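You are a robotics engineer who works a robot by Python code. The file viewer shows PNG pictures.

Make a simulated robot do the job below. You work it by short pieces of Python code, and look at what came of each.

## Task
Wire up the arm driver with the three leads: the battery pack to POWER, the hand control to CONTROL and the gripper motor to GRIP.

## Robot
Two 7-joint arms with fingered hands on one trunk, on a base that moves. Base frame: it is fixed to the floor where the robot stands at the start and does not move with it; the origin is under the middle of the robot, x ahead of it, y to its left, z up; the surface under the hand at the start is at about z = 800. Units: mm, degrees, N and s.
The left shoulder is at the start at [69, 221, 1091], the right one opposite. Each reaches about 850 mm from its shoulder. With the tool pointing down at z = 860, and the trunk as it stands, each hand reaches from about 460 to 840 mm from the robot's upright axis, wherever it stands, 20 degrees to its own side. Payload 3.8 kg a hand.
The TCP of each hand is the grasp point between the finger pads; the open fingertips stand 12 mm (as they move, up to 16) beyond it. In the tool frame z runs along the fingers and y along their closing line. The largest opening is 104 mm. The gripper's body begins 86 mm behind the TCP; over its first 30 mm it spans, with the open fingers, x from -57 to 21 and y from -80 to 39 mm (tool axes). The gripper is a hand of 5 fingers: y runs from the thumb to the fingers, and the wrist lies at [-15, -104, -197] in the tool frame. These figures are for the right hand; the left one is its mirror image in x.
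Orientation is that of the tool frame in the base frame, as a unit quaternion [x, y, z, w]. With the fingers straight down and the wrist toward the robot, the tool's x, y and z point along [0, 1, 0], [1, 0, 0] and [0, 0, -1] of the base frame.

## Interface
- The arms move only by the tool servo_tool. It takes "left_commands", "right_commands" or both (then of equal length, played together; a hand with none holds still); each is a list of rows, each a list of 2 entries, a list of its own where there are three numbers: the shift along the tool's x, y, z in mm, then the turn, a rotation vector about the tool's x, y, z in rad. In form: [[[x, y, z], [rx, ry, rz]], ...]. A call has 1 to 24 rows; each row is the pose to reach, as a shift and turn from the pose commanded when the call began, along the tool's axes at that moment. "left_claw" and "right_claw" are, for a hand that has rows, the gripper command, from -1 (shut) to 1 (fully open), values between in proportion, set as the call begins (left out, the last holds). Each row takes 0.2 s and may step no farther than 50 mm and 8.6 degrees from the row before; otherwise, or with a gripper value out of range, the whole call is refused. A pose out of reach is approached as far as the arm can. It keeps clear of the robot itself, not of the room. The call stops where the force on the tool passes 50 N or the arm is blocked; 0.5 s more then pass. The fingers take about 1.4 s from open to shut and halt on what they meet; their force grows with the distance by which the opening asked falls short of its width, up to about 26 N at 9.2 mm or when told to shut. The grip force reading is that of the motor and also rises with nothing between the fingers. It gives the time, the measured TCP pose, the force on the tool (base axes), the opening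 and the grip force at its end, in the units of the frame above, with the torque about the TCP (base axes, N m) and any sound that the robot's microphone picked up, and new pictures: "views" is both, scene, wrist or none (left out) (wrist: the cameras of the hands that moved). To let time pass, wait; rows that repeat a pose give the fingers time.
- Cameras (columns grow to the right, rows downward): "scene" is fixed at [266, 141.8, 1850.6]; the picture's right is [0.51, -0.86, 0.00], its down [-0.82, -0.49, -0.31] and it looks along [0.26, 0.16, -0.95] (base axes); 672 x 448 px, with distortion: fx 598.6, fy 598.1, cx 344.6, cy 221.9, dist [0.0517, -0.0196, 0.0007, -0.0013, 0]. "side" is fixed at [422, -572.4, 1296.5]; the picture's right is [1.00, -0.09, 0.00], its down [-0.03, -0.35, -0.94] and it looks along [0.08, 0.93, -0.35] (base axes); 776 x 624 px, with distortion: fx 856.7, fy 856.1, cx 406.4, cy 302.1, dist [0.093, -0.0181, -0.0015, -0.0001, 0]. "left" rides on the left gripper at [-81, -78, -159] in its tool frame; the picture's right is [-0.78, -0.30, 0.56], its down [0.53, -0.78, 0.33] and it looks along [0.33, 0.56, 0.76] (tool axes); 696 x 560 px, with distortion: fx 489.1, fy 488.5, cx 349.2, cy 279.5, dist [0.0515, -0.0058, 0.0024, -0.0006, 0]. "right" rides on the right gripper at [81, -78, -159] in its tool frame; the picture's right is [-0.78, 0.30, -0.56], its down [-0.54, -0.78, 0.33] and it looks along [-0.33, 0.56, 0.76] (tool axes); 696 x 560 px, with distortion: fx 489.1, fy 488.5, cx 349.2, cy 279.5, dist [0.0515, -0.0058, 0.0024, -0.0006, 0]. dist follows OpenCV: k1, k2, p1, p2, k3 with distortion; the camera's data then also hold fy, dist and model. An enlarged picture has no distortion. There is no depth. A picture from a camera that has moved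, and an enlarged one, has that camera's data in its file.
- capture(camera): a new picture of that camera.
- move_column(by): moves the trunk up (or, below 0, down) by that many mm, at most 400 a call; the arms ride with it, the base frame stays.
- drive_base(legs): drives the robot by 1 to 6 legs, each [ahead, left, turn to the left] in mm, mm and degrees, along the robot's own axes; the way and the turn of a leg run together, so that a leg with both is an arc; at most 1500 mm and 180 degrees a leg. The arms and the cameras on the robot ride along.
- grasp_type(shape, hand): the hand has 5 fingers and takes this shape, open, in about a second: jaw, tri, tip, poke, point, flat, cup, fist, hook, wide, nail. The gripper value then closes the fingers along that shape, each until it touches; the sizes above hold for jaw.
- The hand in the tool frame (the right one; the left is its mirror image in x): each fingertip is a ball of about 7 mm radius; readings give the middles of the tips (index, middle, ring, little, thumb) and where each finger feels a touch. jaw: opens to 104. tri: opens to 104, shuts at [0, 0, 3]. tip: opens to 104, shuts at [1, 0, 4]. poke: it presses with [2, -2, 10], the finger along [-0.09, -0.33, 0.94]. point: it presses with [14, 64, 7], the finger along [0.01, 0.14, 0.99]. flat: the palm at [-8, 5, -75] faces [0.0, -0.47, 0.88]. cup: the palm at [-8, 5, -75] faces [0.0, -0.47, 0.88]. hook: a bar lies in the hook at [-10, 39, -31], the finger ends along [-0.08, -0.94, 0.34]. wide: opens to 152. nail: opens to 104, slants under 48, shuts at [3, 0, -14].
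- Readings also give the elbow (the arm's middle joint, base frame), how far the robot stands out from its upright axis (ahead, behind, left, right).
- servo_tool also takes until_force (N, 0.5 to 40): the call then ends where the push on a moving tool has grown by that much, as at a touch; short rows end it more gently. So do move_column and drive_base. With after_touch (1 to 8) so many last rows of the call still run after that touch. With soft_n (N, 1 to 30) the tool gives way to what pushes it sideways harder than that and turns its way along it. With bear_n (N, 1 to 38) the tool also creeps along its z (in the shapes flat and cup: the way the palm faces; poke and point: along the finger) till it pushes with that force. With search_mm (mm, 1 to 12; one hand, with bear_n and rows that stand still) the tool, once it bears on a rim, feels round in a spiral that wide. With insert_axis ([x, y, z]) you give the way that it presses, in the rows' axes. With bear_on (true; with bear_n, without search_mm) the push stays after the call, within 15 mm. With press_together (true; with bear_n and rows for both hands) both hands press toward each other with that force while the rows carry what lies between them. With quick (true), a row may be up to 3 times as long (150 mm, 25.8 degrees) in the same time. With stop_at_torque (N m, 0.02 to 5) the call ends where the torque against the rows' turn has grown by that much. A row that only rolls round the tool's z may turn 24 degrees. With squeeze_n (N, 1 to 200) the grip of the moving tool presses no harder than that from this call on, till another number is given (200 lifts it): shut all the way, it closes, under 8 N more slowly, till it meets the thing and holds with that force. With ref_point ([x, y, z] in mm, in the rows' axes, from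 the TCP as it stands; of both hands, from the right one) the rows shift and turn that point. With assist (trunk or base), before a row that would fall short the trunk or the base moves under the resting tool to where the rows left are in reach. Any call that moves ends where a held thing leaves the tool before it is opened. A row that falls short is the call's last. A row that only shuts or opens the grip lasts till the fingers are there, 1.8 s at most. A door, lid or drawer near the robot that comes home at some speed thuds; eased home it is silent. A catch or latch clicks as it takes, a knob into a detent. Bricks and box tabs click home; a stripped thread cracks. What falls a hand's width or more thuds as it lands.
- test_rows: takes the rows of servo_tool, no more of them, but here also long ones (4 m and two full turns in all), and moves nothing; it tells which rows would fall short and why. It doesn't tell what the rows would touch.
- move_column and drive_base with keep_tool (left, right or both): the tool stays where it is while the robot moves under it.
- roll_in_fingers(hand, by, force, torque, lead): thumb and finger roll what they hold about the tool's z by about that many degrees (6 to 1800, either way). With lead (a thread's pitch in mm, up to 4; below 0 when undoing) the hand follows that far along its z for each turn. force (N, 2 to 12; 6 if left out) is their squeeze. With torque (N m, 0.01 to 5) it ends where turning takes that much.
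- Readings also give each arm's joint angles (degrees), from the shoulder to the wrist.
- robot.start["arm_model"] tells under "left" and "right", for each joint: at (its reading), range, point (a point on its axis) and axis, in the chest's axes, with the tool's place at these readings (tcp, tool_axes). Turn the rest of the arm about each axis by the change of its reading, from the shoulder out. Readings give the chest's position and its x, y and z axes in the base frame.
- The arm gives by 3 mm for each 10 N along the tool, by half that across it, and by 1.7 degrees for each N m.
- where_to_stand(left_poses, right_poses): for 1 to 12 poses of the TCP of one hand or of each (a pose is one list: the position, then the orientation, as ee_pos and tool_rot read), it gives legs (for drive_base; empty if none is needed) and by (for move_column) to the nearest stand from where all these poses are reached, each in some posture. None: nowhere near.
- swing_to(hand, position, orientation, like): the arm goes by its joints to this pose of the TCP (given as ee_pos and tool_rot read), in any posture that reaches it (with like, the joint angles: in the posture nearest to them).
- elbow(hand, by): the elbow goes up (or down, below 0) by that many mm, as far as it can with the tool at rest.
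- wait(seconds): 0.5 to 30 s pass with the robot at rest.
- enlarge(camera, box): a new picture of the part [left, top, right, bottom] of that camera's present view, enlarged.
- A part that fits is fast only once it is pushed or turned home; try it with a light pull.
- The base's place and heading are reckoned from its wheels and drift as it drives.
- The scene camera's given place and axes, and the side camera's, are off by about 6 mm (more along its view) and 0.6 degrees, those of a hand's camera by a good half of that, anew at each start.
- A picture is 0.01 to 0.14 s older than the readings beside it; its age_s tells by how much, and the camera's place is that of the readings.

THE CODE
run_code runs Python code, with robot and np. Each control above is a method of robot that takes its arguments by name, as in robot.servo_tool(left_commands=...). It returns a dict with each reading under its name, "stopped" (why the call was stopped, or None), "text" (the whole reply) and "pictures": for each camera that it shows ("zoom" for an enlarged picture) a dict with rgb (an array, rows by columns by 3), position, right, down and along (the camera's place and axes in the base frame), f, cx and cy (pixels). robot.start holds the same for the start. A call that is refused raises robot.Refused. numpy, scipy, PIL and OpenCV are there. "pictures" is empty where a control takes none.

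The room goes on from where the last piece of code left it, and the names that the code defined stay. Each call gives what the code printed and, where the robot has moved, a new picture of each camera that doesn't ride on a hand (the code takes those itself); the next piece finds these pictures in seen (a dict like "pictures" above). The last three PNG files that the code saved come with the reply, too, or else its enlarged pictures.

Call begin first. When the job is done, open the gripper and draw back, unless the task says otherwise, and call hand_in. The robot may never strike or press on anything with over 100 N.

Request:
begin()

```text
The code runs in /workdir/runs/start0.
time: 0.0
left_ee_pos: [394.1, 475.7, 1126.9]
left_tool_rot: [0.707, 0.707, 0.0, 0.0]
left_wrist_force: [0.3, 0.0, -0.1]
left_torque: [0.0, -0.01, -0.02]
left_opening: 103.4
left_grasp_force: 0.0
left_shape: jaw
left_fingertips: [[-5.5, 57.7, 2.3], [10.9, 59.3, 4.4], [28.4, 60.3, 0.2], [43.6, 56.8, -19.8], [0.0, -59.0, 1.4]]
left_joint angles: [30.0, 76.7, 36.8, 106.5, 82.4, -110.1, 8.9]
left_elbow: [103.5, 509.2, 1048.6]
right_ee_pos: [427.6, 49.4, 1137.6]
right_tool_rot: [0.707, 0.708, 0.0, -0.001]
right_wrist_force: [0.8, 0.6, 0.4]
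right_torque: [-0.01, 0.0, 0.03]
right_opening: 103.6
right_grasp_force: 0.1
right_shape: jaw
right_fingertips: [[5.7, 58.2, 3.2], [-11.5, 58.2, 3.8], [-28.8, 59.0, -0.1], [-42.8, 56.7, -19.1], [-0.1, -58.7, 1.5]]
right_joint angles: [121.6, 14.1, -66.3, 102.5, -103.2, 111.9, -97.7]
right_elbow: [337.9, -267.1, 1195.5]
trunk travel left (down, up): [-175.0, 281.0]
robot x, y, heading: [1.7, 3.2, 0.0]
stands out: [504.0, 316.0, 571.0, 329.0]
chest position: [30.0, 0.8, 1098.6]
chest axes: [[0.9785, 0.0, -0.2062], [0.0, 1.0, -0.0001], [0.2062, 0.0001, 0.9785]]
at 0 s; pictures: scene, side
```

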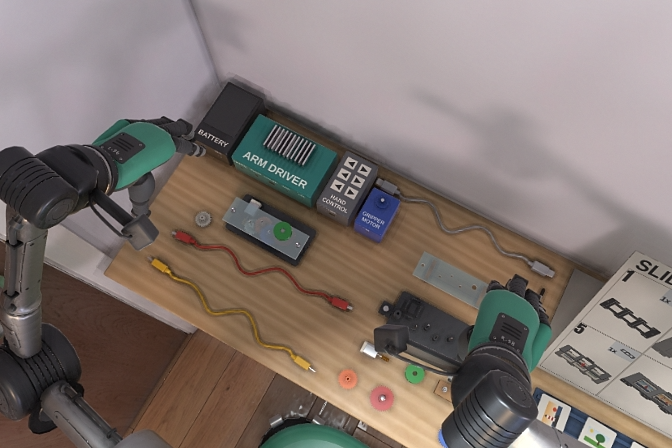

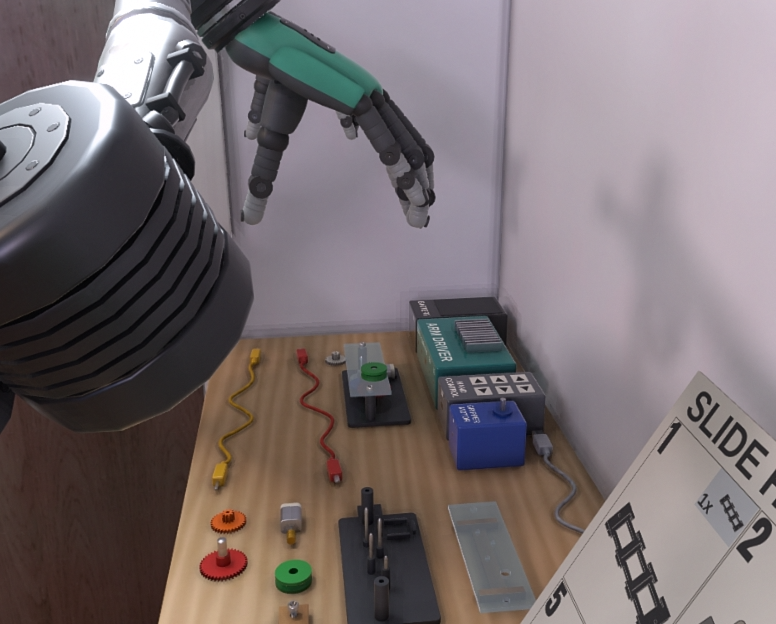

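```python
import os
print(robot.start.keys())
print(robot.start["arm_model"])
for k,v in robot.start["pictures"].items():
    print(k,{a:(b if a!='rgb' else b.shape) for a,b in v.items()})
r=robot.enlarge(camera="scene",box=[180,70,420,250])
print(r['text'])
r=robot.enlarge(camera="scene",box=[130,200,370,390])
r=robot.enlarge(camera="scene",box=[350,150,570,310])
```

```text
dict_keys(['stopped', 'text', 'time', 'left_ee_pos', 'left_tool_rot', 'left_wrist_force', 'left_torque', 'left_opening', 'left_grasp_force', 'left_shape', 'left_fingertips', 'left_joint angles', 'left_elbow', 'right_ee_pos', 'right_tool_rot', 'right_wrist_force', 'right_torque', 'right_opening', 'right_grasp_force', 'right_shape', 'right_fingertips', 'right_joint angles', 'right_elbow', 'trunk travel left (down, up)', 'robot x, y, heading', 'stands out', 'chest position', 'chest axes', 'pictures', 'arm_model'])
{'left': {'at': [30.04, 76.72, 36.83, 106.54, 82.41, -110.09, 8.89], 'range': [[-66.0, 170.0], [-23.0, 147.0], [-147.0, 147.0], [2.0, 144.0], [-164.0, 164.0], [-115.0, 115.0], [-172.0, 172.0]], 'point': [[39.7, 151.9, 0.2], [39.7, 220.9, 0.2], [49.7, 306.2, -17.2], [85.1, 509.2, -31.0], [128.6, 522.8, 68.1], [207.0, 490.4, 274.4], [248.4, 490.4, 238.2]], 'axis': [[0.0, -1.0, -0.0001], [0.8656, 0.0, 0.5008], [-0.115, -0.9733, 0.1987], [0.909, -0.1837, -0.3741], [-0.3513, 0.1451, -0.9249], [-0.1022, -0.988, -0.1162], [-0.7533, 0.0005, 0.6577]], 'slides': [False, False, False, False, False, False, False], 'tcp': [349.8, 475.3, 102.9], 'tool_axes': [[0.0005, 1.0, -0.0003], [0.9786, -0.0004, 0.2058], [0.2058, -0.0003, -0.9786]]}, 'right': {'at': [121.63, 14.14, -66.27, 102.53, -103.16, 111.9, -97.7], 'range': [[-66.0, 170.0], [-23.0, 147.0], [-147.0, 147.0], [2.0, 144.0], [-164.0, 164.0], [-115.0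, 115.0], [-172.0, 172.0]], 'point': [[39.7, -152.2, 0.2], [39.7, -221.3, 0.2], [112.0, -242.7, 44.8], [280.1, -266.4, 162.4], [282.9, -171.2, 215.6], [238.4, 33.9, 291.1], [279.9, 33.9, 254.9]], 'axis': [[0.0, -1.0, -0.0001], [0.5247, 0.0001, -0.8513], [0.8255, -0.2444, 0.5087], [-0.564, -0.3904, 0.7276], [-0.1994, 0.9195, 0.3387], [-0.6519, 0.1336, -0.7465], [0.7532, 0.0001, -0.6578]], 'slides': [False, False, False, False, False, False, False], 'tcp': [381.2, 48.9, 119.6], 'tool_axes': [[-0.0003, 1.0, -0.0002], [0.9786, 0.0003, 0.2057], [0.2057, -0.0001, -0.9786]]}}
scene {'position': array([ 266. ,  141.8, 1850.6]), 'right': array([ 0.5122, -0.8589,  0.    ]), 'down': array([-0.8176, -0.4875, -0.3065]), 'along': array([ 0.2632,  0.157 , -0.9519]), 'f': 598.6, 'cx': 344.6, 'cy': 221.9, 'fy': 598.1, 'dist': array([ 0.0517, -0.0196,  0.0007, -0.0013,  0.    ]), 'model': 'radial', 'age_s': 0.084, 'rgb': (448, 672, 3)}
right {'position': array([ 348.7,  130.4, 1296. ]), 'right': array([ 0.2959, -0.776 ,  0.557 ]), 'down': array([-0.7772, -0.5346, -0.332 ]), 'along': array([ 0.5553, -0.3346, -0.7613]), 'f': 489.1, 'cx': 349.2, 'cy': 279.5, 'fy': 488.5, 'dist': array([ 0.0515, -0.0058,  0.0024, -0.0006,  0.    ]), 'model': 'radial', 'age_s': 0.035, 'rgb': (560, 696, 3)}
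left {'position': array([ 316.3,  394.5, 1285.5]), 'right': array([-0.2956, -0.7767, -0.5562]), 'down': array([-0.7773,  0.534 , -0.3327]), 'along': array([ 0.5554,  0.334 , -0.7616]), 'f': 489.1, 'cx': 349.2, 'cy': 279.5, 'fy': 488.5, 'dist': array([ 0.0515, -0.0058,  0.0024, -0.0006,  0.    ]), 'model': 'radial', 'age_s': 0.022, 'rgb': (560, 696, 3)}
side {'position': array([ 422. , -572.4, 1296.5]), 'right': array([ 0.9961, -0.0886,  0.    ]), 'down': array([-0.0311, -0.3501, -0.9362]), 'along': array([ 0.0829,  0.9325, -0.3515]), 'f': 856.7, 'cx': 406.4, 'cy': 302.1, 'fy': 856.1, 'dist': array([ 0.093 , -0.0181, -0.0015, -0.0001,  0.    ]), 'model': 'radial', 'age_s': 0.087, 'rgb': (624, 776, 3)}
2.49 times; it has an f, cx and cy of its own
at 0 s; pictures: 002_zoom.png, 003_zoom.png, 004_zoom.png
```

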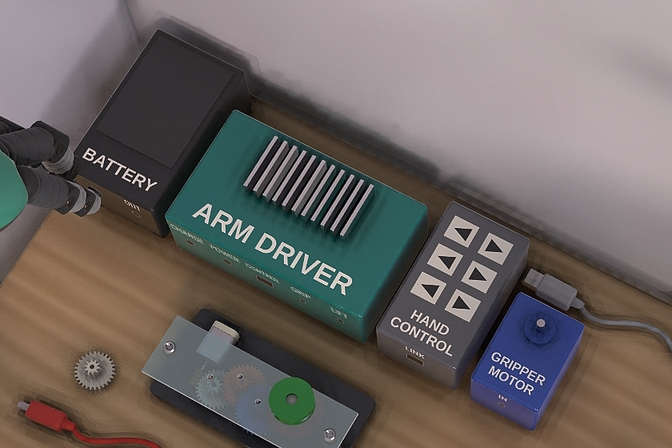

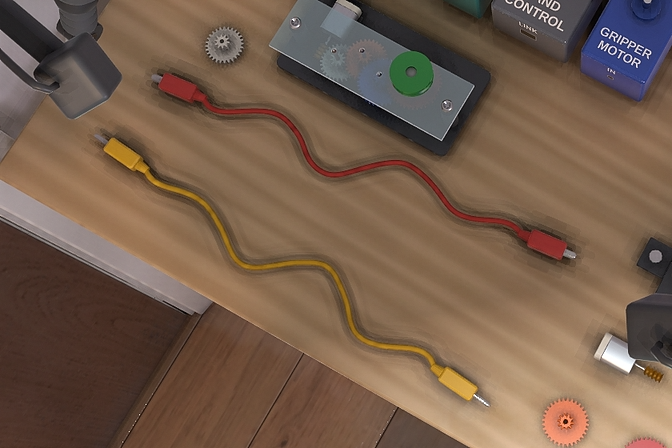

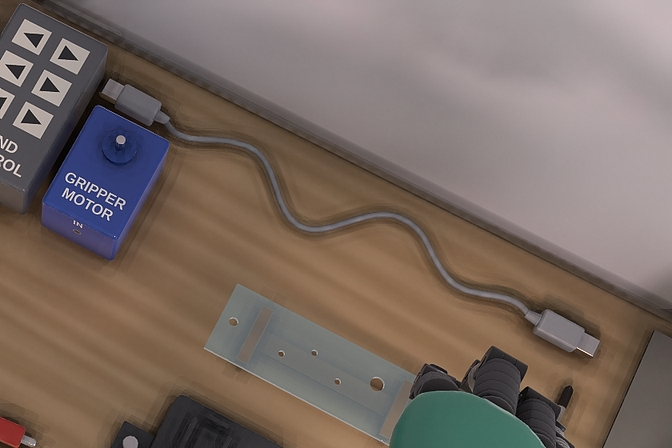

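```python
import cv2, time
from PIL import Image
from scipy.spatial.transform import Rotation as Rot
np.set_printoptions(precision=2,suppress=True,linewidth=150)
def ray(p,u,v):
    fy=p.get('fy',p['f'])
    if p.get('dist') is not None and np.any(p.get('dist')):
        K=np.array([[p['f'],0,p['cx']],[0,fy,p['cy']],[0,0,1]],float)
        x,y=cv2.undistortPoints(np.array([[[u,v]]],float),K,np.array(p['dist'],float))[0,0]
    else:
        x=(u-p['cx'])/p['f'];y=(v-p['cy'])/fy
    d=x*np.array(p['right'])+y*np.array(p['down'])+np.array(p['along'])
    return np.array(p['position'],float),d/np.linalg.norm(d)
def onz(p,u,v,z):
    o,d=ray(p,u,v);return o+d*(z-o[2])/d[2]
def onx(p,u,v,x):
    o,d=ray(p,u,v);return o+d*(x-o[0])/d[0]
def proj(p,P):
    q=np.array(P,float)-p['position']
    x,y,z=q@p['right'],q@p['down'],q@p['along']
    x/=z;y/=z
    if p.get('dist') is not None:
        k1,k2,p1,p2,k3=p['dist'];r2=x*x+y*y
        s=1+k1*r2+k2*r2*r2+k3*r2**3
        x,y=x*s+2*p1*x*y+p2*(r2+2*x*x),y*s+p1*(r2+2*y*y)+2*p2*x*y
    return np.array([p['cx']+p['f']*x,p['cy']+p.get('fy',p['f'])*y])
def tri(*obs):
    A=np.zeros((3,3));b=np.zeros(3);rs=[]
    for p,u,v in obs:
        o,d=ray(p,u,v);M=np.eye(3)-np.outer(d,d);A+=M;b+=M@o;rs.append((o,M))
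    X=np.linalg.solve(A,b)
    return X,[round(float(np.linalg.norm(M@(X-o))),2) for o,M in rs]
def save(p,name):
    Image.fromarray(p['rgb'] if isinstance(p,dict) else p).save(name+'.png')
def cap(c):
    return robot.capture(camera=c)['pictures'][c]
def zoom(c,box):
    return robot.enlarge(camera=c,box=[int(b) for b in box])['pictures']['zoom']
L0=cap('left');R0=cap('right');save(L0,'L0');save(R0,'R0')
S0=robot.start['pictures']['scene'];D0=robot.start['pictures']['side']
Z1=zoom('side',[380,280,600,480]);save(Z1,'Z1')
print({a:(b if a!='rgb' else b.shape) for a,b in Z1.items()})
print(tri((S0,283,231),(D0,373,370)))
print(tri((S0,382,398),(D0,222,541)))
print(tri((S0,414,374),(D0,294,572)))
print(tri((S0,341,304),(D0,334,468)))
print(tri((S0,183,237),(D0,303,356)))
print(tri((S0,300,362),(D0,220,473)))
print(tri((S0,159,265),(D0,255,355)))
print(tri((S0,390,187),(D0,542,443)))
```

```text
{'position': array([ 422. , -572.4, 1296.5]), 'right': array([ 1.  , -0.09,  0.  ]), 'down': array([-0.03, -0.35, -0.94]), 'along': array([ 0.08,  0.93, -0.35]), 'f': 2698.4, 'cx': 126.0, 'cy': 69.5, 'age_s': 0.087, 'rgb': (628, 776, 3)}
(array([470.05, 391.26, 845.74]), [4.0, 4.0])
(array([317.25, 101.96, 815.68]), [4.02, 4.02])
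(array([381.16,  74.22, 798.12]), [2.77, 2.77])
(array([418.93, 242.1 , 800.21]), [3.51, 3.51])
(array([377.84, 554.17, 795.35]), [3.7, 3.7])
(array([297.18, 251.18, 795.77]), [4.36, 4.36])
(array([311.66, 559.01, 797.65]), [5.08, 5.08])
(array([656.53, 277.26, 799.16]), [2.99, 2.99])
at 0 s; pictures: L0.png, R0.png, Z1.png
```

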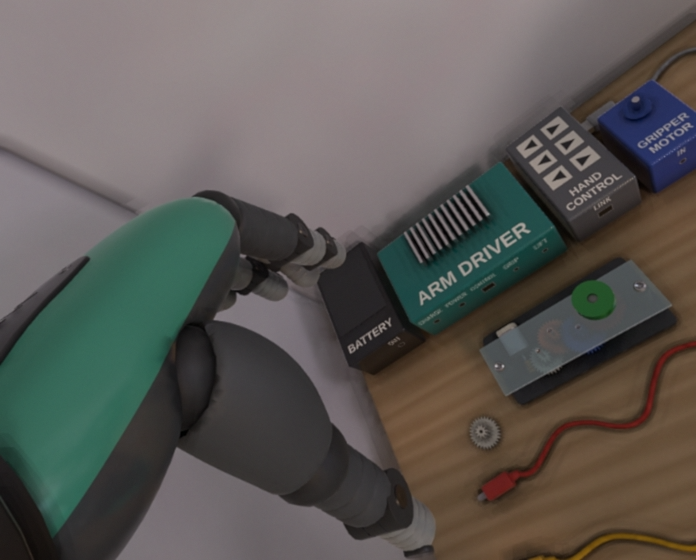

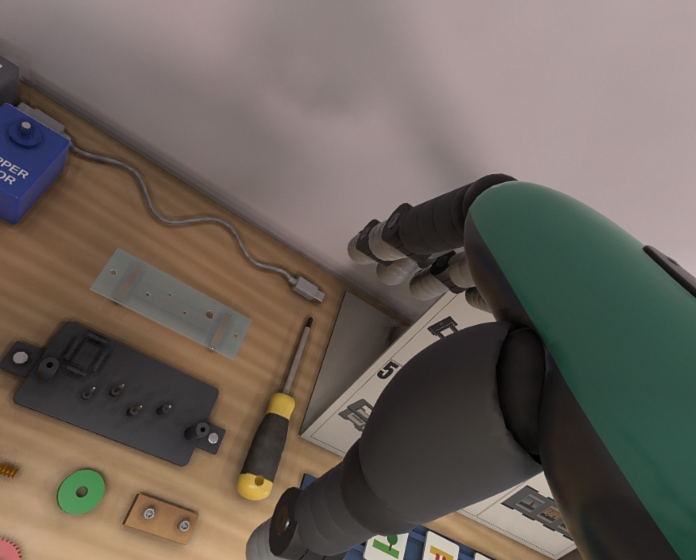

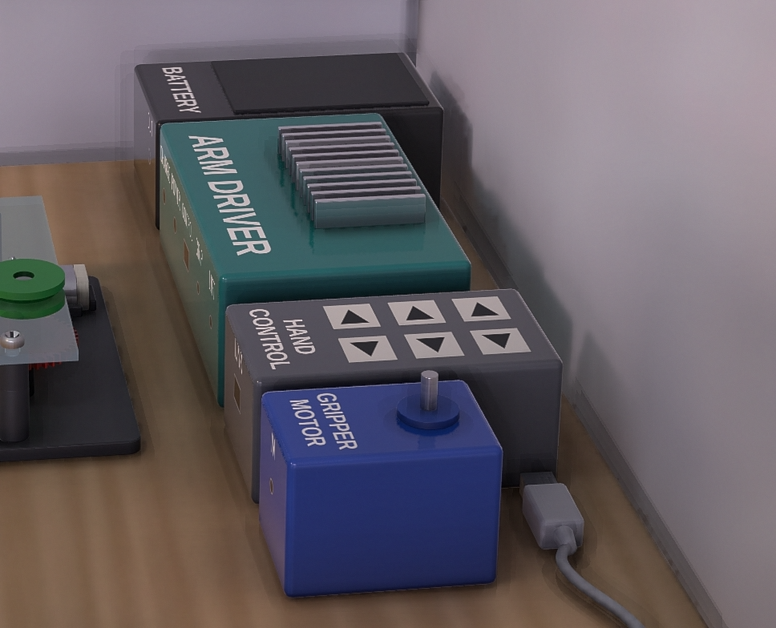

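```python
A=zoom('left',[350,260,500,380]);save(A,'A')
B=zoom('left',[460,190,610,310]);save(B,'B')
C=zoom('left',[560,110,696,230]);save(C,'C')
```

```text
at 0 s; pictures: A.png, B.png, C.png
```

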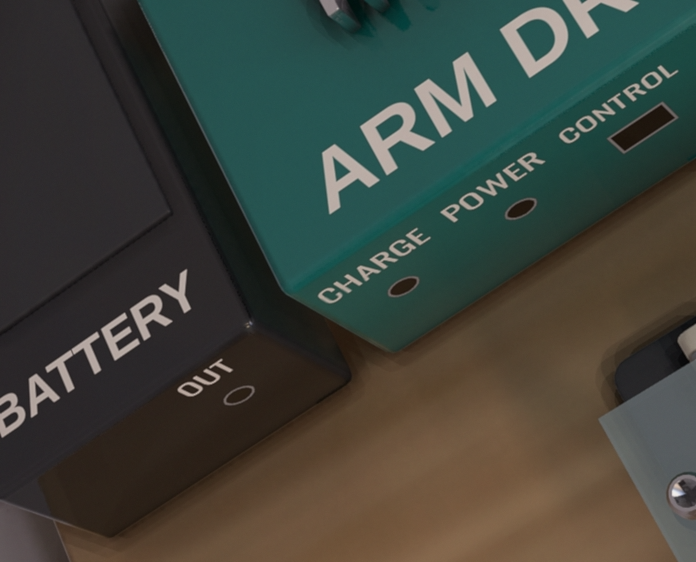

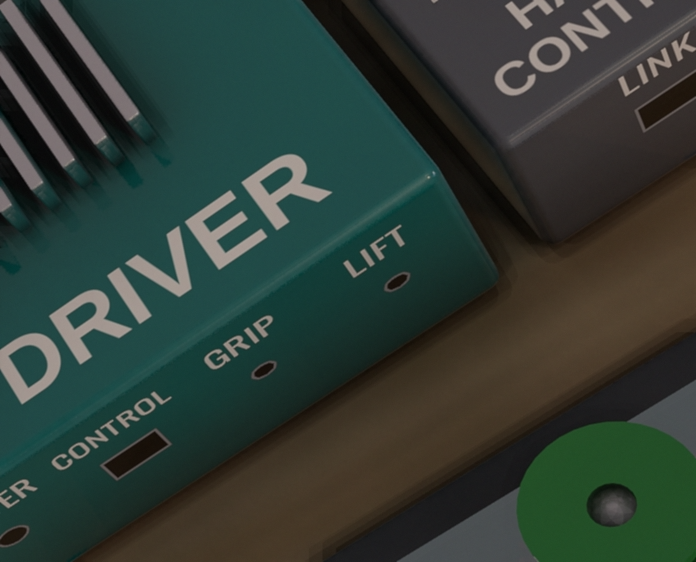

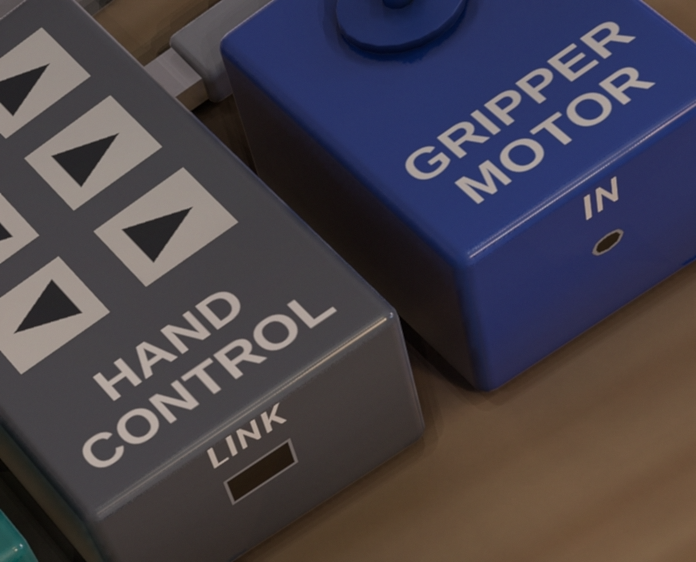

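```python
a=[zoom('scene',[160,215,220,260]),zoom('scene',[310,280,370,325]),zoom('scene',[135,245,195,290]),zoom('scene',[270,340,330,385]),zoom('scene',[360,165,420,210]),zoom('scene',[510,248,570,293])]
print([x['rgb'].shape for x in a])
im=np.vstack([np.hstack([a[2*i]['rgb'],a[2*i+1]['rgb']]) for i in range(3)])
save(im,'plugs')
a2=[zoom('side',[190,440,360,500]),zoom('side',[230,330,350,380])]
save(a2[0],'p2');save(a2[1],'p3')
```

```text
[(448, 672, 3), (448, 672, 3), (448, 672, 3), (448, 672, 3), (448, 672, 3), (448, 672, 3)]
at 0 s; pictures: plugs.png, p2.png, p3.png
```

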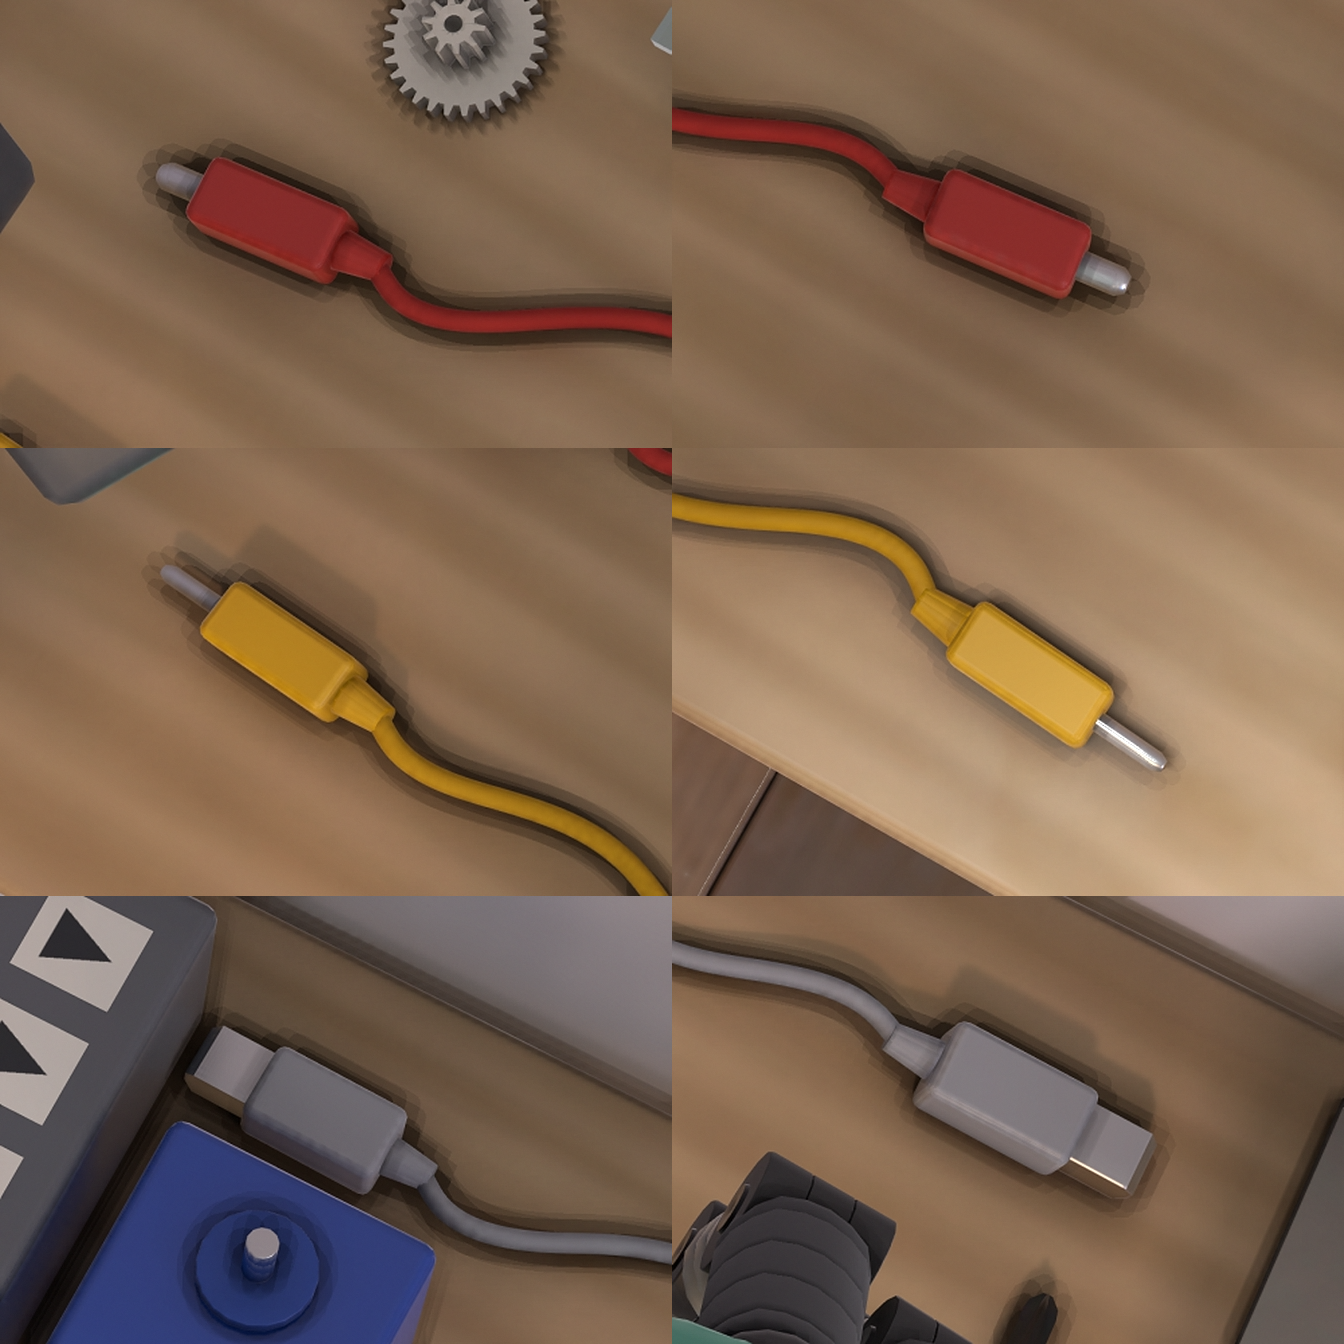

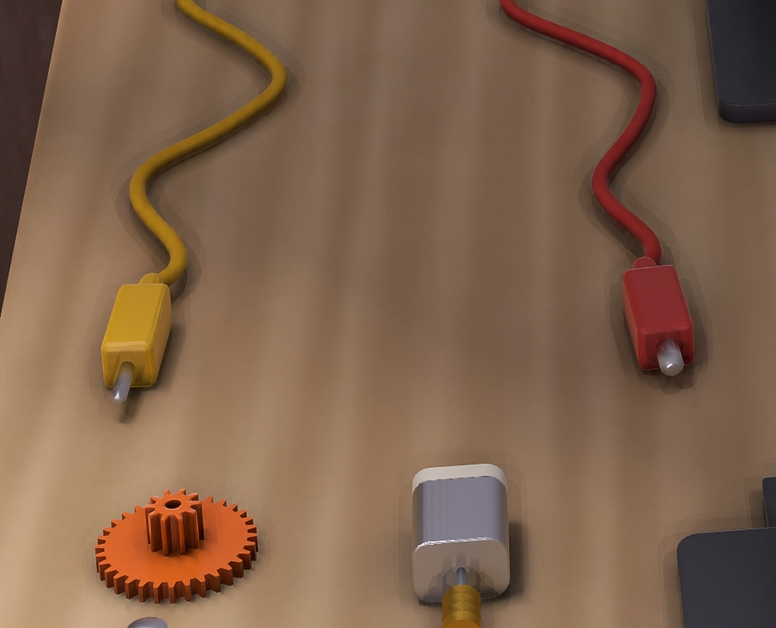

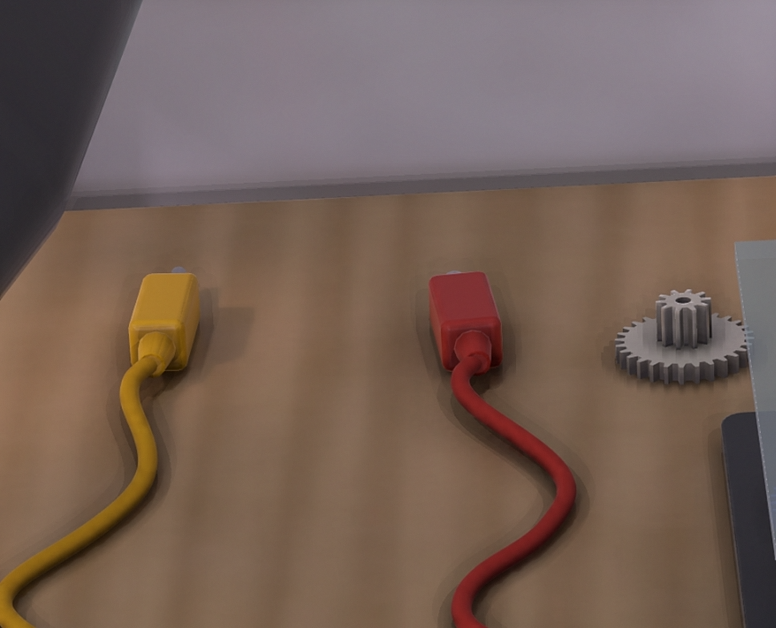

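```python
E=zoom('scene',[195,125,315,205]);save(E,'E')
F=zoom('scene',[290,170,410,250]);save(F,'F')
G=zoom('scene',[205,185,335,272]);save(G,'G')
```

```text
at 0 s; pictures: E.png, F.png, G.png
```

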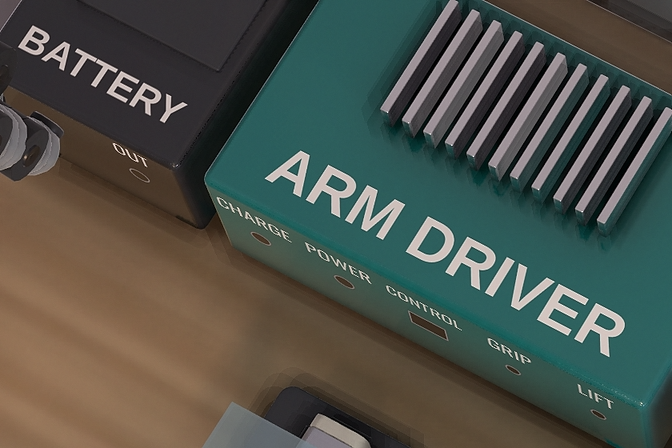

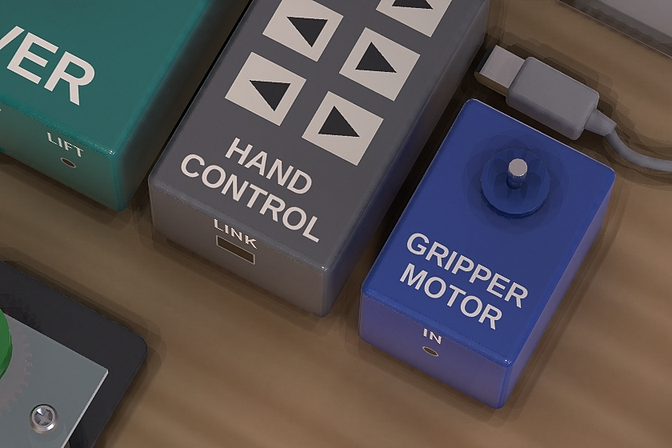

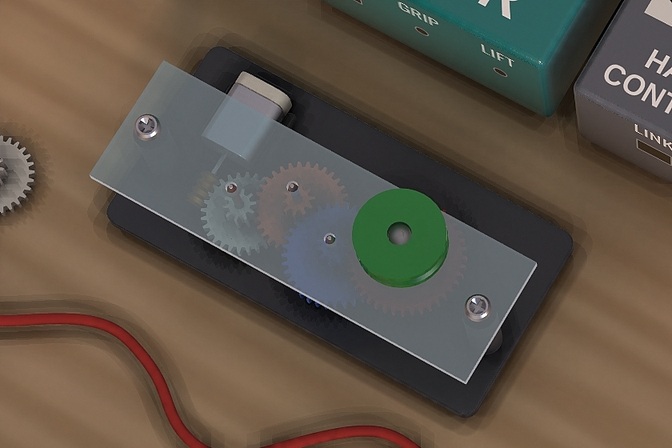

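```python
print('OUT',tri((A,239,396),(E,139,175)))
print('CHARGE',tri((A,403,287),(E,261,239)))
print('POWER',tri((A,521,209),(E,344,283)))
print('CONTROL',tri((A,643,127),(E,429,326)))
print('GRIP',tri((B,263,370),(E,513,370)))
print('LIFT',tri((B,397,281),(E,598,414)))
print('LINK',tri((C,261,471),(F,235,249)))
print('IN',tri((C,607,242),(F,430,352)),tri((C,607,242),(Z1,271,487)))
print('LINK side',tri((C,261,471),(Z1,237,396)))
print('CONTROL side',tri((A,643,127),(Z1,185,256)))
print('motor top FL',tri((C,470,258),(Z1,262,393)))
print('motor bottom FL',tri((C,483,389),(F,362,340)))
print('plate corners')
for a,b in [((480,350),(164,61)),((506,396),(90,177)),((672,307),(466,382)),((629,260),(537,264)),((593,298),(399,233))]:
    print(tri((L0,*a),(G,*b)))
print('driver top FL',tri((A,284,289),(E,205,178)),'FR',tri((B,437,168),(F,118,159)))
print('batt top FR',tri((A,249,324),(E,173,167)))
for nm,(u,v) in dict(tFL=(104,273),tF2=(360,420),tBL=(226,82),tBR=(575,268),wall=(400,172)).items(): print(nm,onz(S0,u,v,790))
```

```text
OUT (array([536.87, 566.88, 835.54]), [4.57, 4.57])
CHARGE (array([536.21, 518.21, 842.09]), [3.89, 3.89])
POWER (array([536.11, 486.02, 845.27]), [3.53, 3.53])
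CONTROL (array([537.51, 454.75, 845.68]), [3.18, 3.18])
GRIP (array([538.72, 423.98, 845.57]), [2.78, 2.78])
LIFT (array([539.87, 392.89, 845.97]), [2.57, 2.57])
LINK (array([542.95, 332.86, 844.37]), [2.01, 2.01])
IN (array([546.57, 263.65, 841.65]), [1.15, 1.15]) (array([550.01, 258.61, 825.9 ]), [3.19, 3.19])
LINK side (array([547.01, 329.03, 825.52]), [3.27, 3.27])
CONTROL side (array([540.94, 454.27, 826.67]), [3.21, 3.21])
motor top FL (array([549.51, 283.09, 850.29]), [2.99, 2.99])
motor bottom FL (array([547.08, 288.23, 814.04]), [0.53, 0.53])
plate corners
(array([478.32, 486.21, 867.84]), [3.55, 3.55])
(array([429.25, 481.02, 880.62]), [2.69, 2.69])
(array([438.47, 342.57, 858.49]), [1.55, 1.55])
(array([486.26, 344.28, 857.41]), [0.71, 0.71])
(array([466.3 , 384.09, 878.07]), [1.95, 1.95])
driver top FL (array([538.86, 536.39, 864.8 ]), [4.07, 4.07]) FR (array([543.36, 374.99, 868.81]), [1.5, 1.5])
batt top FR (array([537.78, 548.37, 861.48]), [4.35, 4.35])
tFL [255.35 638.24 790.  ]
tF2 [273.25 116.02 790.  ]
tBL [690.76 671.5  790.  ]
tBR [697.32 -85.35 790.  ]
wall [699.69 277.12 790.  ]
at 0 s; pictures: none, as the robot has not moved
```

```python
ST=dict(robot.start)
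def upd(r):
    for k,v in r.items():
        if k not in('pictures','text'): ST[k]=v
    return r
def pose(h): return np.array(ST[h+'_ee_pos'],float),Rot.from_quat(ST[h+'_tool_rot'])
r=upd(robot.grasp_type(shape='tip',hand='left'));print(r['text'])
a=zoom('side',[180,0,480,260]);save(a,'a')
r=upd(robot.servo_tool(left_commands=[[[0,0,0],[0,0,0]]]*3,left_claw=-0.7,views='wrist'));print(r['text'])
print(r['left_tool_rot'],r['left_ee_pos'])
save(r['pictures']['left'],'b')
a=zoom('side',[180,0,480,260]);save(a,'c')
```

```text
time: 0.9
left_ee_pos: [394.0, 475.7, 1126.9]
left_tool_rot: [0.707, 0.707, 0.0, 0.0]
left_wrist_force: [-0.8, 1.1, 0.0]
left_torque: [0.0, -0.01, 0.02]
left_opening: 103.4
left_grasp_force: 0.1
left_shape: tip
left_fingertips: [[-0.1, 58.3, 3.3], [8.7, -3.8, -41.7], [24.5, -8.4, -50.7], [36.2, -8.9, -56.8], [0.0, -59.0, 1.4]]
left_joint angles: [30.0, 76.7, 36.8, 106.5, 82.4, -110.1, 8.9]
left_elbow: [103.5, 509.2, 1048.6]
right_ee_pos: [427.6, 49.3, 1137.6]
right_tool_rot: [0.707, 0.708, 0.0, -0.001]
right_wrist_force: [-0.1, 0.3, 0.3]
right_torque: [0.01, -0.03, -0.02]
right_opening: 103.6
right_grasp_force: 0.1
right_shape: jaw
right_fingertips: [[5.7, 58.2, 3.2], [-11.5, 58.2, 3.8], [-28.8, 59.0, -0.1], [-42.8, 56.7, -19.1], [-0.1, -58.7, 1.5]]
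right_joint angles: [121.6, 14.1, -66.3, 102.5, -103.2, 111.9, -97.7]
right_elbow: [337.9, -267.1, 1195.5]
trunk travel left (down, up): [-175.0, 281.0]
robot x, y, heading: [1.7, 3.2, 0.0]
stands out: [504.0, 316.0, 571.0, 329.0]
chest position: [29.9, 0.7, 1098.6]
chest axes: [[0.9785, 0.0, -0.2061], [0.0, 1.0, -0.0001], [0.2061, 0.0001, 0.9785]]
time: 3.2
left_ee_pos: [394.1, 475.7, 1126.9]
left_tool_rot: [0.707, 0.707, 0.0, 0.0]
left_wrist_force: [-0.6, 0.0, -0.4]
left_mean force: [0.05, -0.1, -0.08]
left_torque: [-0.01, 0.0, -0.04]
left_opening: 15.3
left_grasp_force: 0.1
left_shape: tip
left_fingertips: [[-1.2, 14.2, 3.9], [8.7, -3.4, -47.2], [25.1, -6.7, -55.7], [36.3, -7.9, -61.8], [-0.3, -16.2, 2.8]]
left_joint angles: [30.0, 76.7, 36.8, 106.5, 82.4, -110.1, 8.9]
left_elbow: [103.5, 509.2, 1048.6]
right_ee_pos: [427.6, 49.4, 1137.6]
right_tool_rot: [0.707, 0.708, 0.0, -0.001]
right_wrist_force: [1.0, 1.0, 0.0]
right_mean force: [0.12, 0.01, 0.19]
right_torque: [-0.03, 0.01, 0.0]
right_opening: 103.6
right_grasp_force: 0.2
right_shape: jaw
right_fingertips: [[5.7, 58.2, 3.2], [-11.5, 58.2, 3.8], [-28.8, 59.0, -0.1], [-42.8, 56.7, -19.1], [-0.1, -58.7, 1.5]]
right_joint angles: [121.6, 14.1, -66.3, 102.5, -103.2, 111.9, -97.7]
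right_elbow: [337.9, -267.1, 1195.5]
left joints allow a turn about the tool's z of: [100.0, -40.0]
trunk travel left (down, up): [-175.0, 281.0]
robot x, y, heading: [1.7, 3.2, 0.0]
stands out: [504.0, 316.0, 571.0, 329.0]
chest position: [30.0, 0.8, 1098.6]
chest axes: [[0.9785, 0.0, -0.2061], [0.0, 1.0, -0.0001], [0.2061, 0.0001, 0.9785]]
[0.707, 0.707, 0.0, 0.0] [394.1, 475.7, 1126.9]
at 3 s; pictures: scene, side, a.png, b.png, c.png
```

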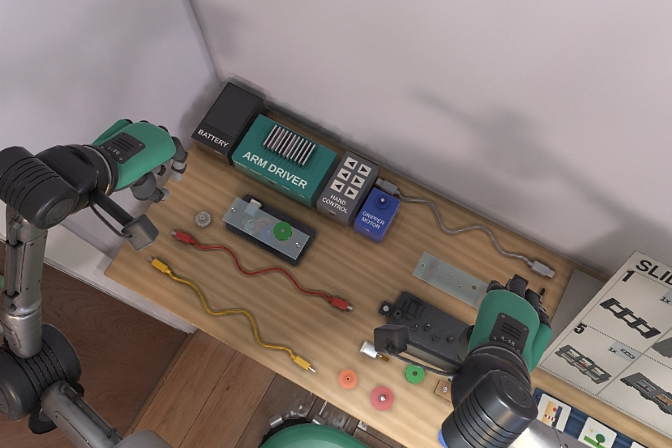

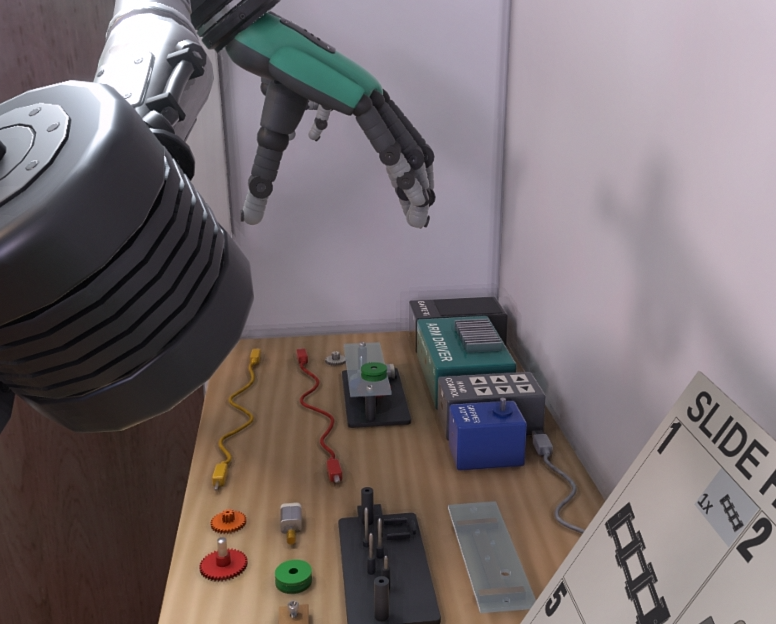

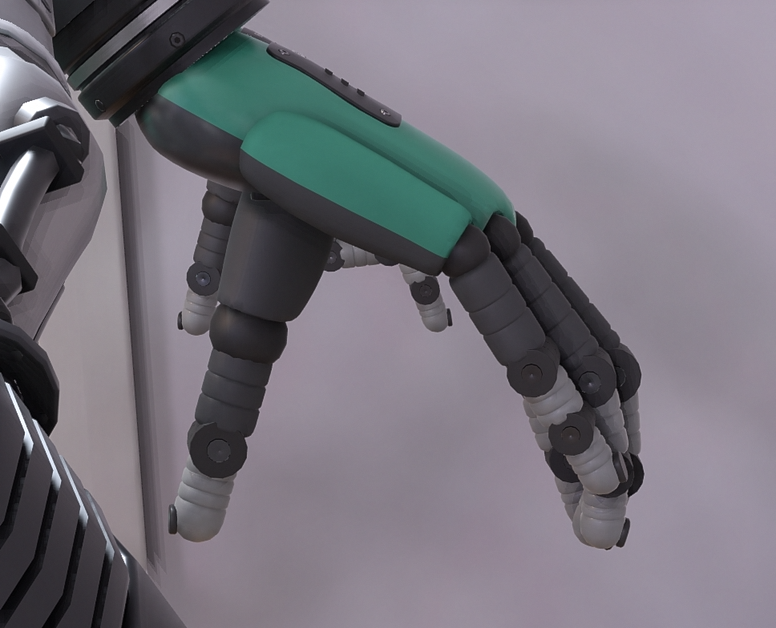

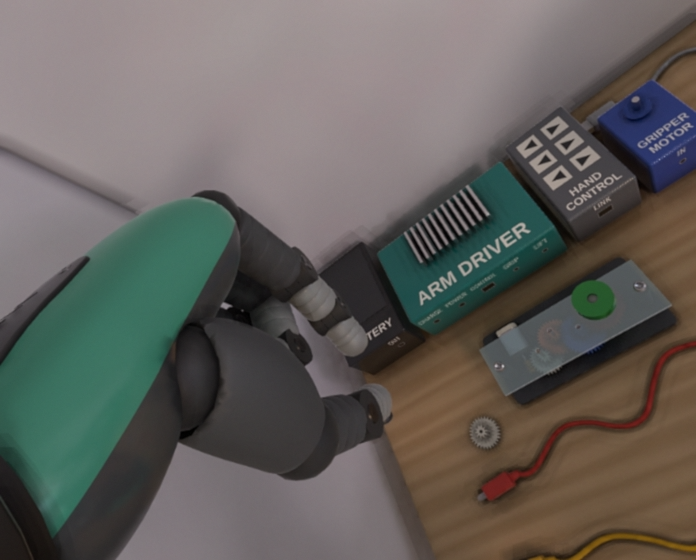

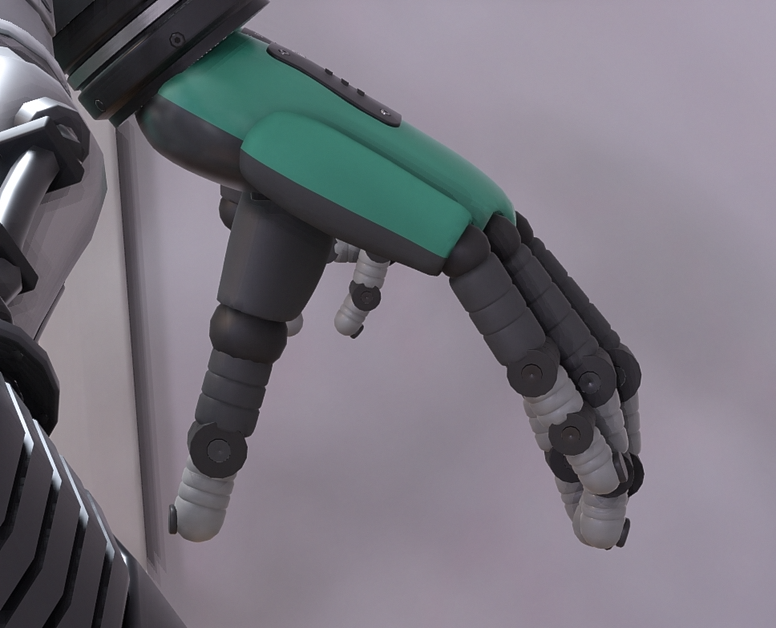

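```python
for uv in [(192,0),(207,40),(220,78)]:
    o,d=ray(S0,*uv);print('scene',np.degrees(np.arctan2(d[1],d[0])))
o1,d1=ray(S0,207,40);o2,d2=ray(D0,505,150)
t=np.linalg.solve(np.array([d1[:2],-d2[:2]]).T,(o2-o1)[:2]);print('corner',o1+d1*t[0],o2+d2*t[1])
for uv in [(48,245),(100,280),(195,332),(300,400)]: print(uv,onz(S0,*uv,0))
print(onz(D0,240,337,790),onz(D0,410,331,790))
def Rdown(yaw,tilt=0,roll=0):
    # yaw: turn about base z from the natural pose; tilt: about tool y ; roll about tool x
    R0=Rot.from_matrix(np.array([[0,1,0],[1,0,0],[0,0,-1]]).T)
    return Rot.from_euler('z',yaw,degrees=True)*R0*Rot.from_euler('y',tilt,degrees=True)*Rot.from_euler('x',roll,degrees=True)
def rowto(h,p,R):
    p0,R0=pose(h)
    return [R0.inv().apply(np.array(p,float)-p0).tolist(),(R0.inv()*R).as_rotvec().tolist()]
def test(h,*poses):
    r=robot.test_rows(**{h+'_commands':[rowto(h,p,R) for p,R in poses]});return r['text']
print(Rdown(90,-20).as_matrix())
for y in (260,330,425,486,567):
    print(y,test('left',([450,y,1000],Rdown(45)),([515,y,900],Rdown(90,-15)),([515,y,826],Rdown(90,-15))))
print(test('left',([419,242,950],Rdown(0)),([419,242,797],Rdown(0,-15))))
print(test('left',([297,251,950],Rdown(0)),([297,251,797],Rdown(0,-15))))
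print(test('left',([660,-30,950],Rdown(0)),([660,-30,797],Rdown(0,-15))))
```

```text
scene 51.83180148238306
scene 51.81410526252642
scene 51.98201666809151
corner [676.29 663.46 954.29] [ 676.29  663.46 1062.96]
(48, 245) [ 230.82 1214.45    0.  ]
(100, 280) [ 223.42 1004.73    0.  ]
(195, 332) [240.97 657.95   0.  ]
(300, 400) [236.12 277.01   0.  ]
[277.48 643.72 790.  ] [535.75 644.33 790.  ]
[[-0.94  0.    0.34]
 [ 0.    1.   -0.  ]
 [-0.34  0.   -0.94]]
260 every row is in reach
left fingertips at the last pose, as now bent (base frame): [[516.0, 274.0, 823.0], [493.0, 256.0, 870.0], [476.0, 253.0, 875.0], [463.0, 252.0, 877.0], [515.0, 244.0, 824.0]]
330 every row is in reach
left fingertips at the last pose, as now bent (base frame): [[516.0, 344.0, 823.0], [493.0, 326.0, 870.0], [476.0, 323.0, 874.0], [463.0, 322.0, 877.0], [515.0, 314.0, 824.0]]
425 every row is in reach
left fingertips at the last pose, as now bent (base frame): [[516.0, 439.0, 823.0], [493.0, 421.0, 870.0], [476.0, 418.0, 874.0], [463.0, 417.0, 877.0], [515.0, 409.0, 824.0]]
486 every row is in reach
left fingertips at the last pose, as now bent (base frame): [[516.0, 500.0, 823.0], [493.0, 482.0, 870.0], [476.0, 479.0, 874.0], [463.0, 478.0, 877.0], [515.0, 470.0, 824.0]]
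567 every row is in reach
left fingertips at the last pose, as now bent (base frame): [[516.0, 581.0, 823.0], [493.0, 563.0, 870.0], [476.0, 560.0, 874.0], [463.0, 559.0, 877.0], [515.0, 551.0, 824.0]]
every row is in reach
left fingertips at the last pose, as now bent (base frame): [[432.0, 240.0, 794.0], [414.0, 262.0, 841.0], [411.0, 280.0, 846.0], [410.0, 292.0, 848.0], [402.0, 241.0, 795.0]]
left hand would fall short: row 1, 2 (row 1: joint 4 at its end (1 is at the shoulder); short by 125.0 mm and 0.0 degrees; the last pose is in reach with the trunk moved by 100.0 mm; with assist the robot looks for a place from which the rows are in reach)
left fingertips at the last pose, as now bent (base frame): [[310.0, 249.0, 794.0], [292.0, 272.0, 841.0], [289.0, 289.0, 846.0], [288.0, 301.0, 849.0], [280.0, 250.0, 795.0]]
left hand would fall short: row 1, 2 (row 1: the arm would meet the other arm; short by 137.0 mm and 0.0 degrees; another posture of the arm reaches the last pose; with assist the robot looks for a place from which the rows are in reach)
left fingertips at the last pose, as now bent (base frame): [[673.0, -33.0, 794.0], [655.0, -10.0, 841.0], [652.0, 8.0, 846.0], [651.0, 20.0, 849.0], [643.0, -31.0, 795.0]]
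at 3 s; pictures: scene, side
```

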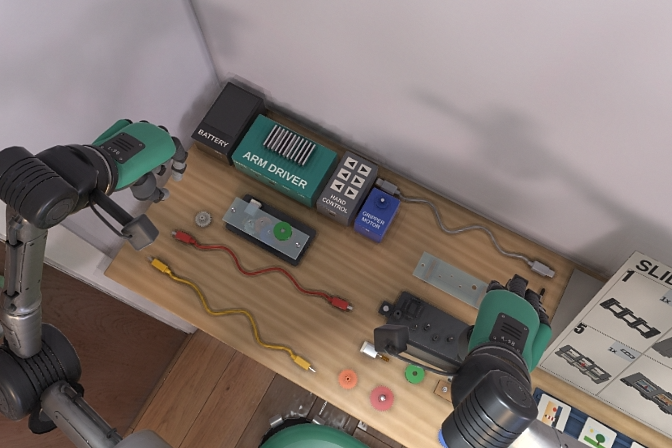

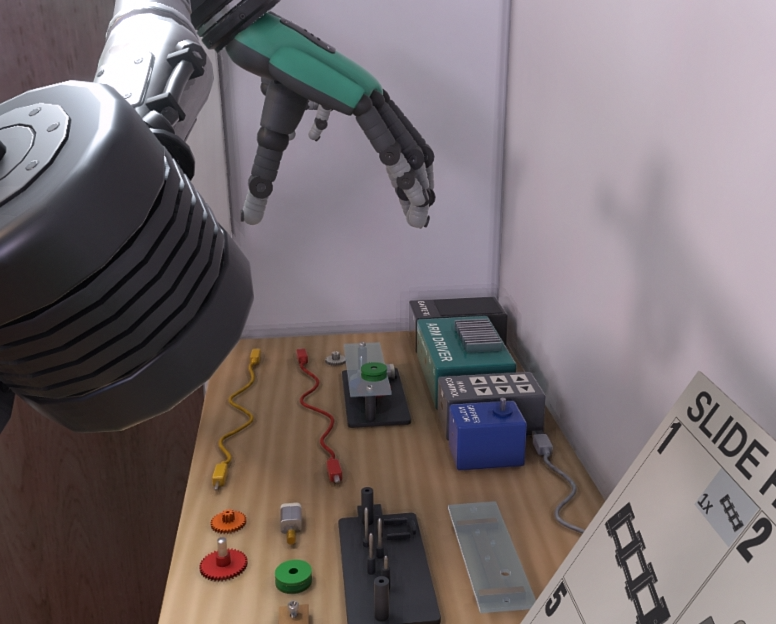

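```python
from scipy.spatial.transform import Slerp
def brief(r,h):
    print('t',r['time'],'stop',r['stopped'],'pos',r[h+'_ee_pos'],'F',r.get(h+'_mean force',r[h+'_wrist_force']),'T',r[h+'_torque'],'open',r[h+'_opening'],'g',r[h+'_grasp_force'],'elb',r[h+'_elbow'],'q',r[h+'_joint angles'])
    known=('time','left_','right_','trunk travel','robot x','stands out','chest ','left joints','right joints')
    for l in r['text'].split('\n'):
        if not l.startswith(known) or 'touch' in l: print('   >>',l)
def go(h,p=None,R=None,step=30,astep=6,quiet=False,hold=0,**kw):
    p0,R0=pose(h)
    p=p0 if p is None else np.array(p,float); R=R0 if R is None else R
    ang=np.degrees((R0.inv()*R).magnitude())
    n=int(max(1,np.ceil(np.linalg.norm(p-p0)/step),np.ceil(ang/astep)))
    sl=Slerp([0,1],Rot.concatenate([R0,R]))
    P=[(p0+(p-p0)*i/n,sl(i/n)) for i in range(1,n+1)]+[(p,R)]*hold
    while P:
        ch,P=P[:24],P[24:]
        r=upd(robot.servo_tool(**{h+'_commands':[rowto(h,a,b) for a,b in ch]},**kw))
        if r['stopped']: break
    if not quiet or r['stopped']:
        brief(r,h)
        pe,Re=pose(h)
        print('   err',pe-p,np.degrees((Re*R.inv()).as_rotvec()))
    return r
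VIEWS={}
def view(h,name,box=None):
    p=cap(h) if box is None else zoom(h,box)
    p=dict(p);p['tcp']=pose(h);p['cam']=h;VIEWS[name]=p;save(p,name);return p
for nm,p in dict(L0=L0,A=A,B=B,C=C).items():
    p=dict(p);p['tcp']=(np.array(robot.start['left_ee_pos']),Rot.from_quat(robot.start['left_tool_rot']));p['cam']='left';VIEWS[nm]=p
r=go('left',[420,440,1000],Rdown(35,-10))
v=view('left','v1')
r=go('left',[450,450,960],Rdown(80,-30))
v=view('left','v2')
```

```text
t 5.1 stop None pos [419.2, 438.4, 1000.1] F [-0.4, -0.5, -0.1] T [0.02, 0.03, -0.02] open 15.5 g 0.0 elb [79.8, 484.5, 964.3] q [6.2, 61.1, 42.6, 128.3, 58.4, -104.3, 48.0]
   err [-0.8 -1.6  0.1] [-0.16  0.12 -0.05]
t 7.3 stop None pos [448.4, 451.6, 960.1] F [-0.6, -0.4, 0.6] T [-0.02, 0.01, 0.02] open 15.5 g 0.0 elb [74.3, 463.9, 926.0] q [4.7, 53.7, 29.2, 135.3, 27.6, -105.7, 96.1]
   err [-1.6  1.6  0.1] [ 0.31 -0.27  0.35]
at 7 s; pictures: scene, side, v1.png, v2.png
```

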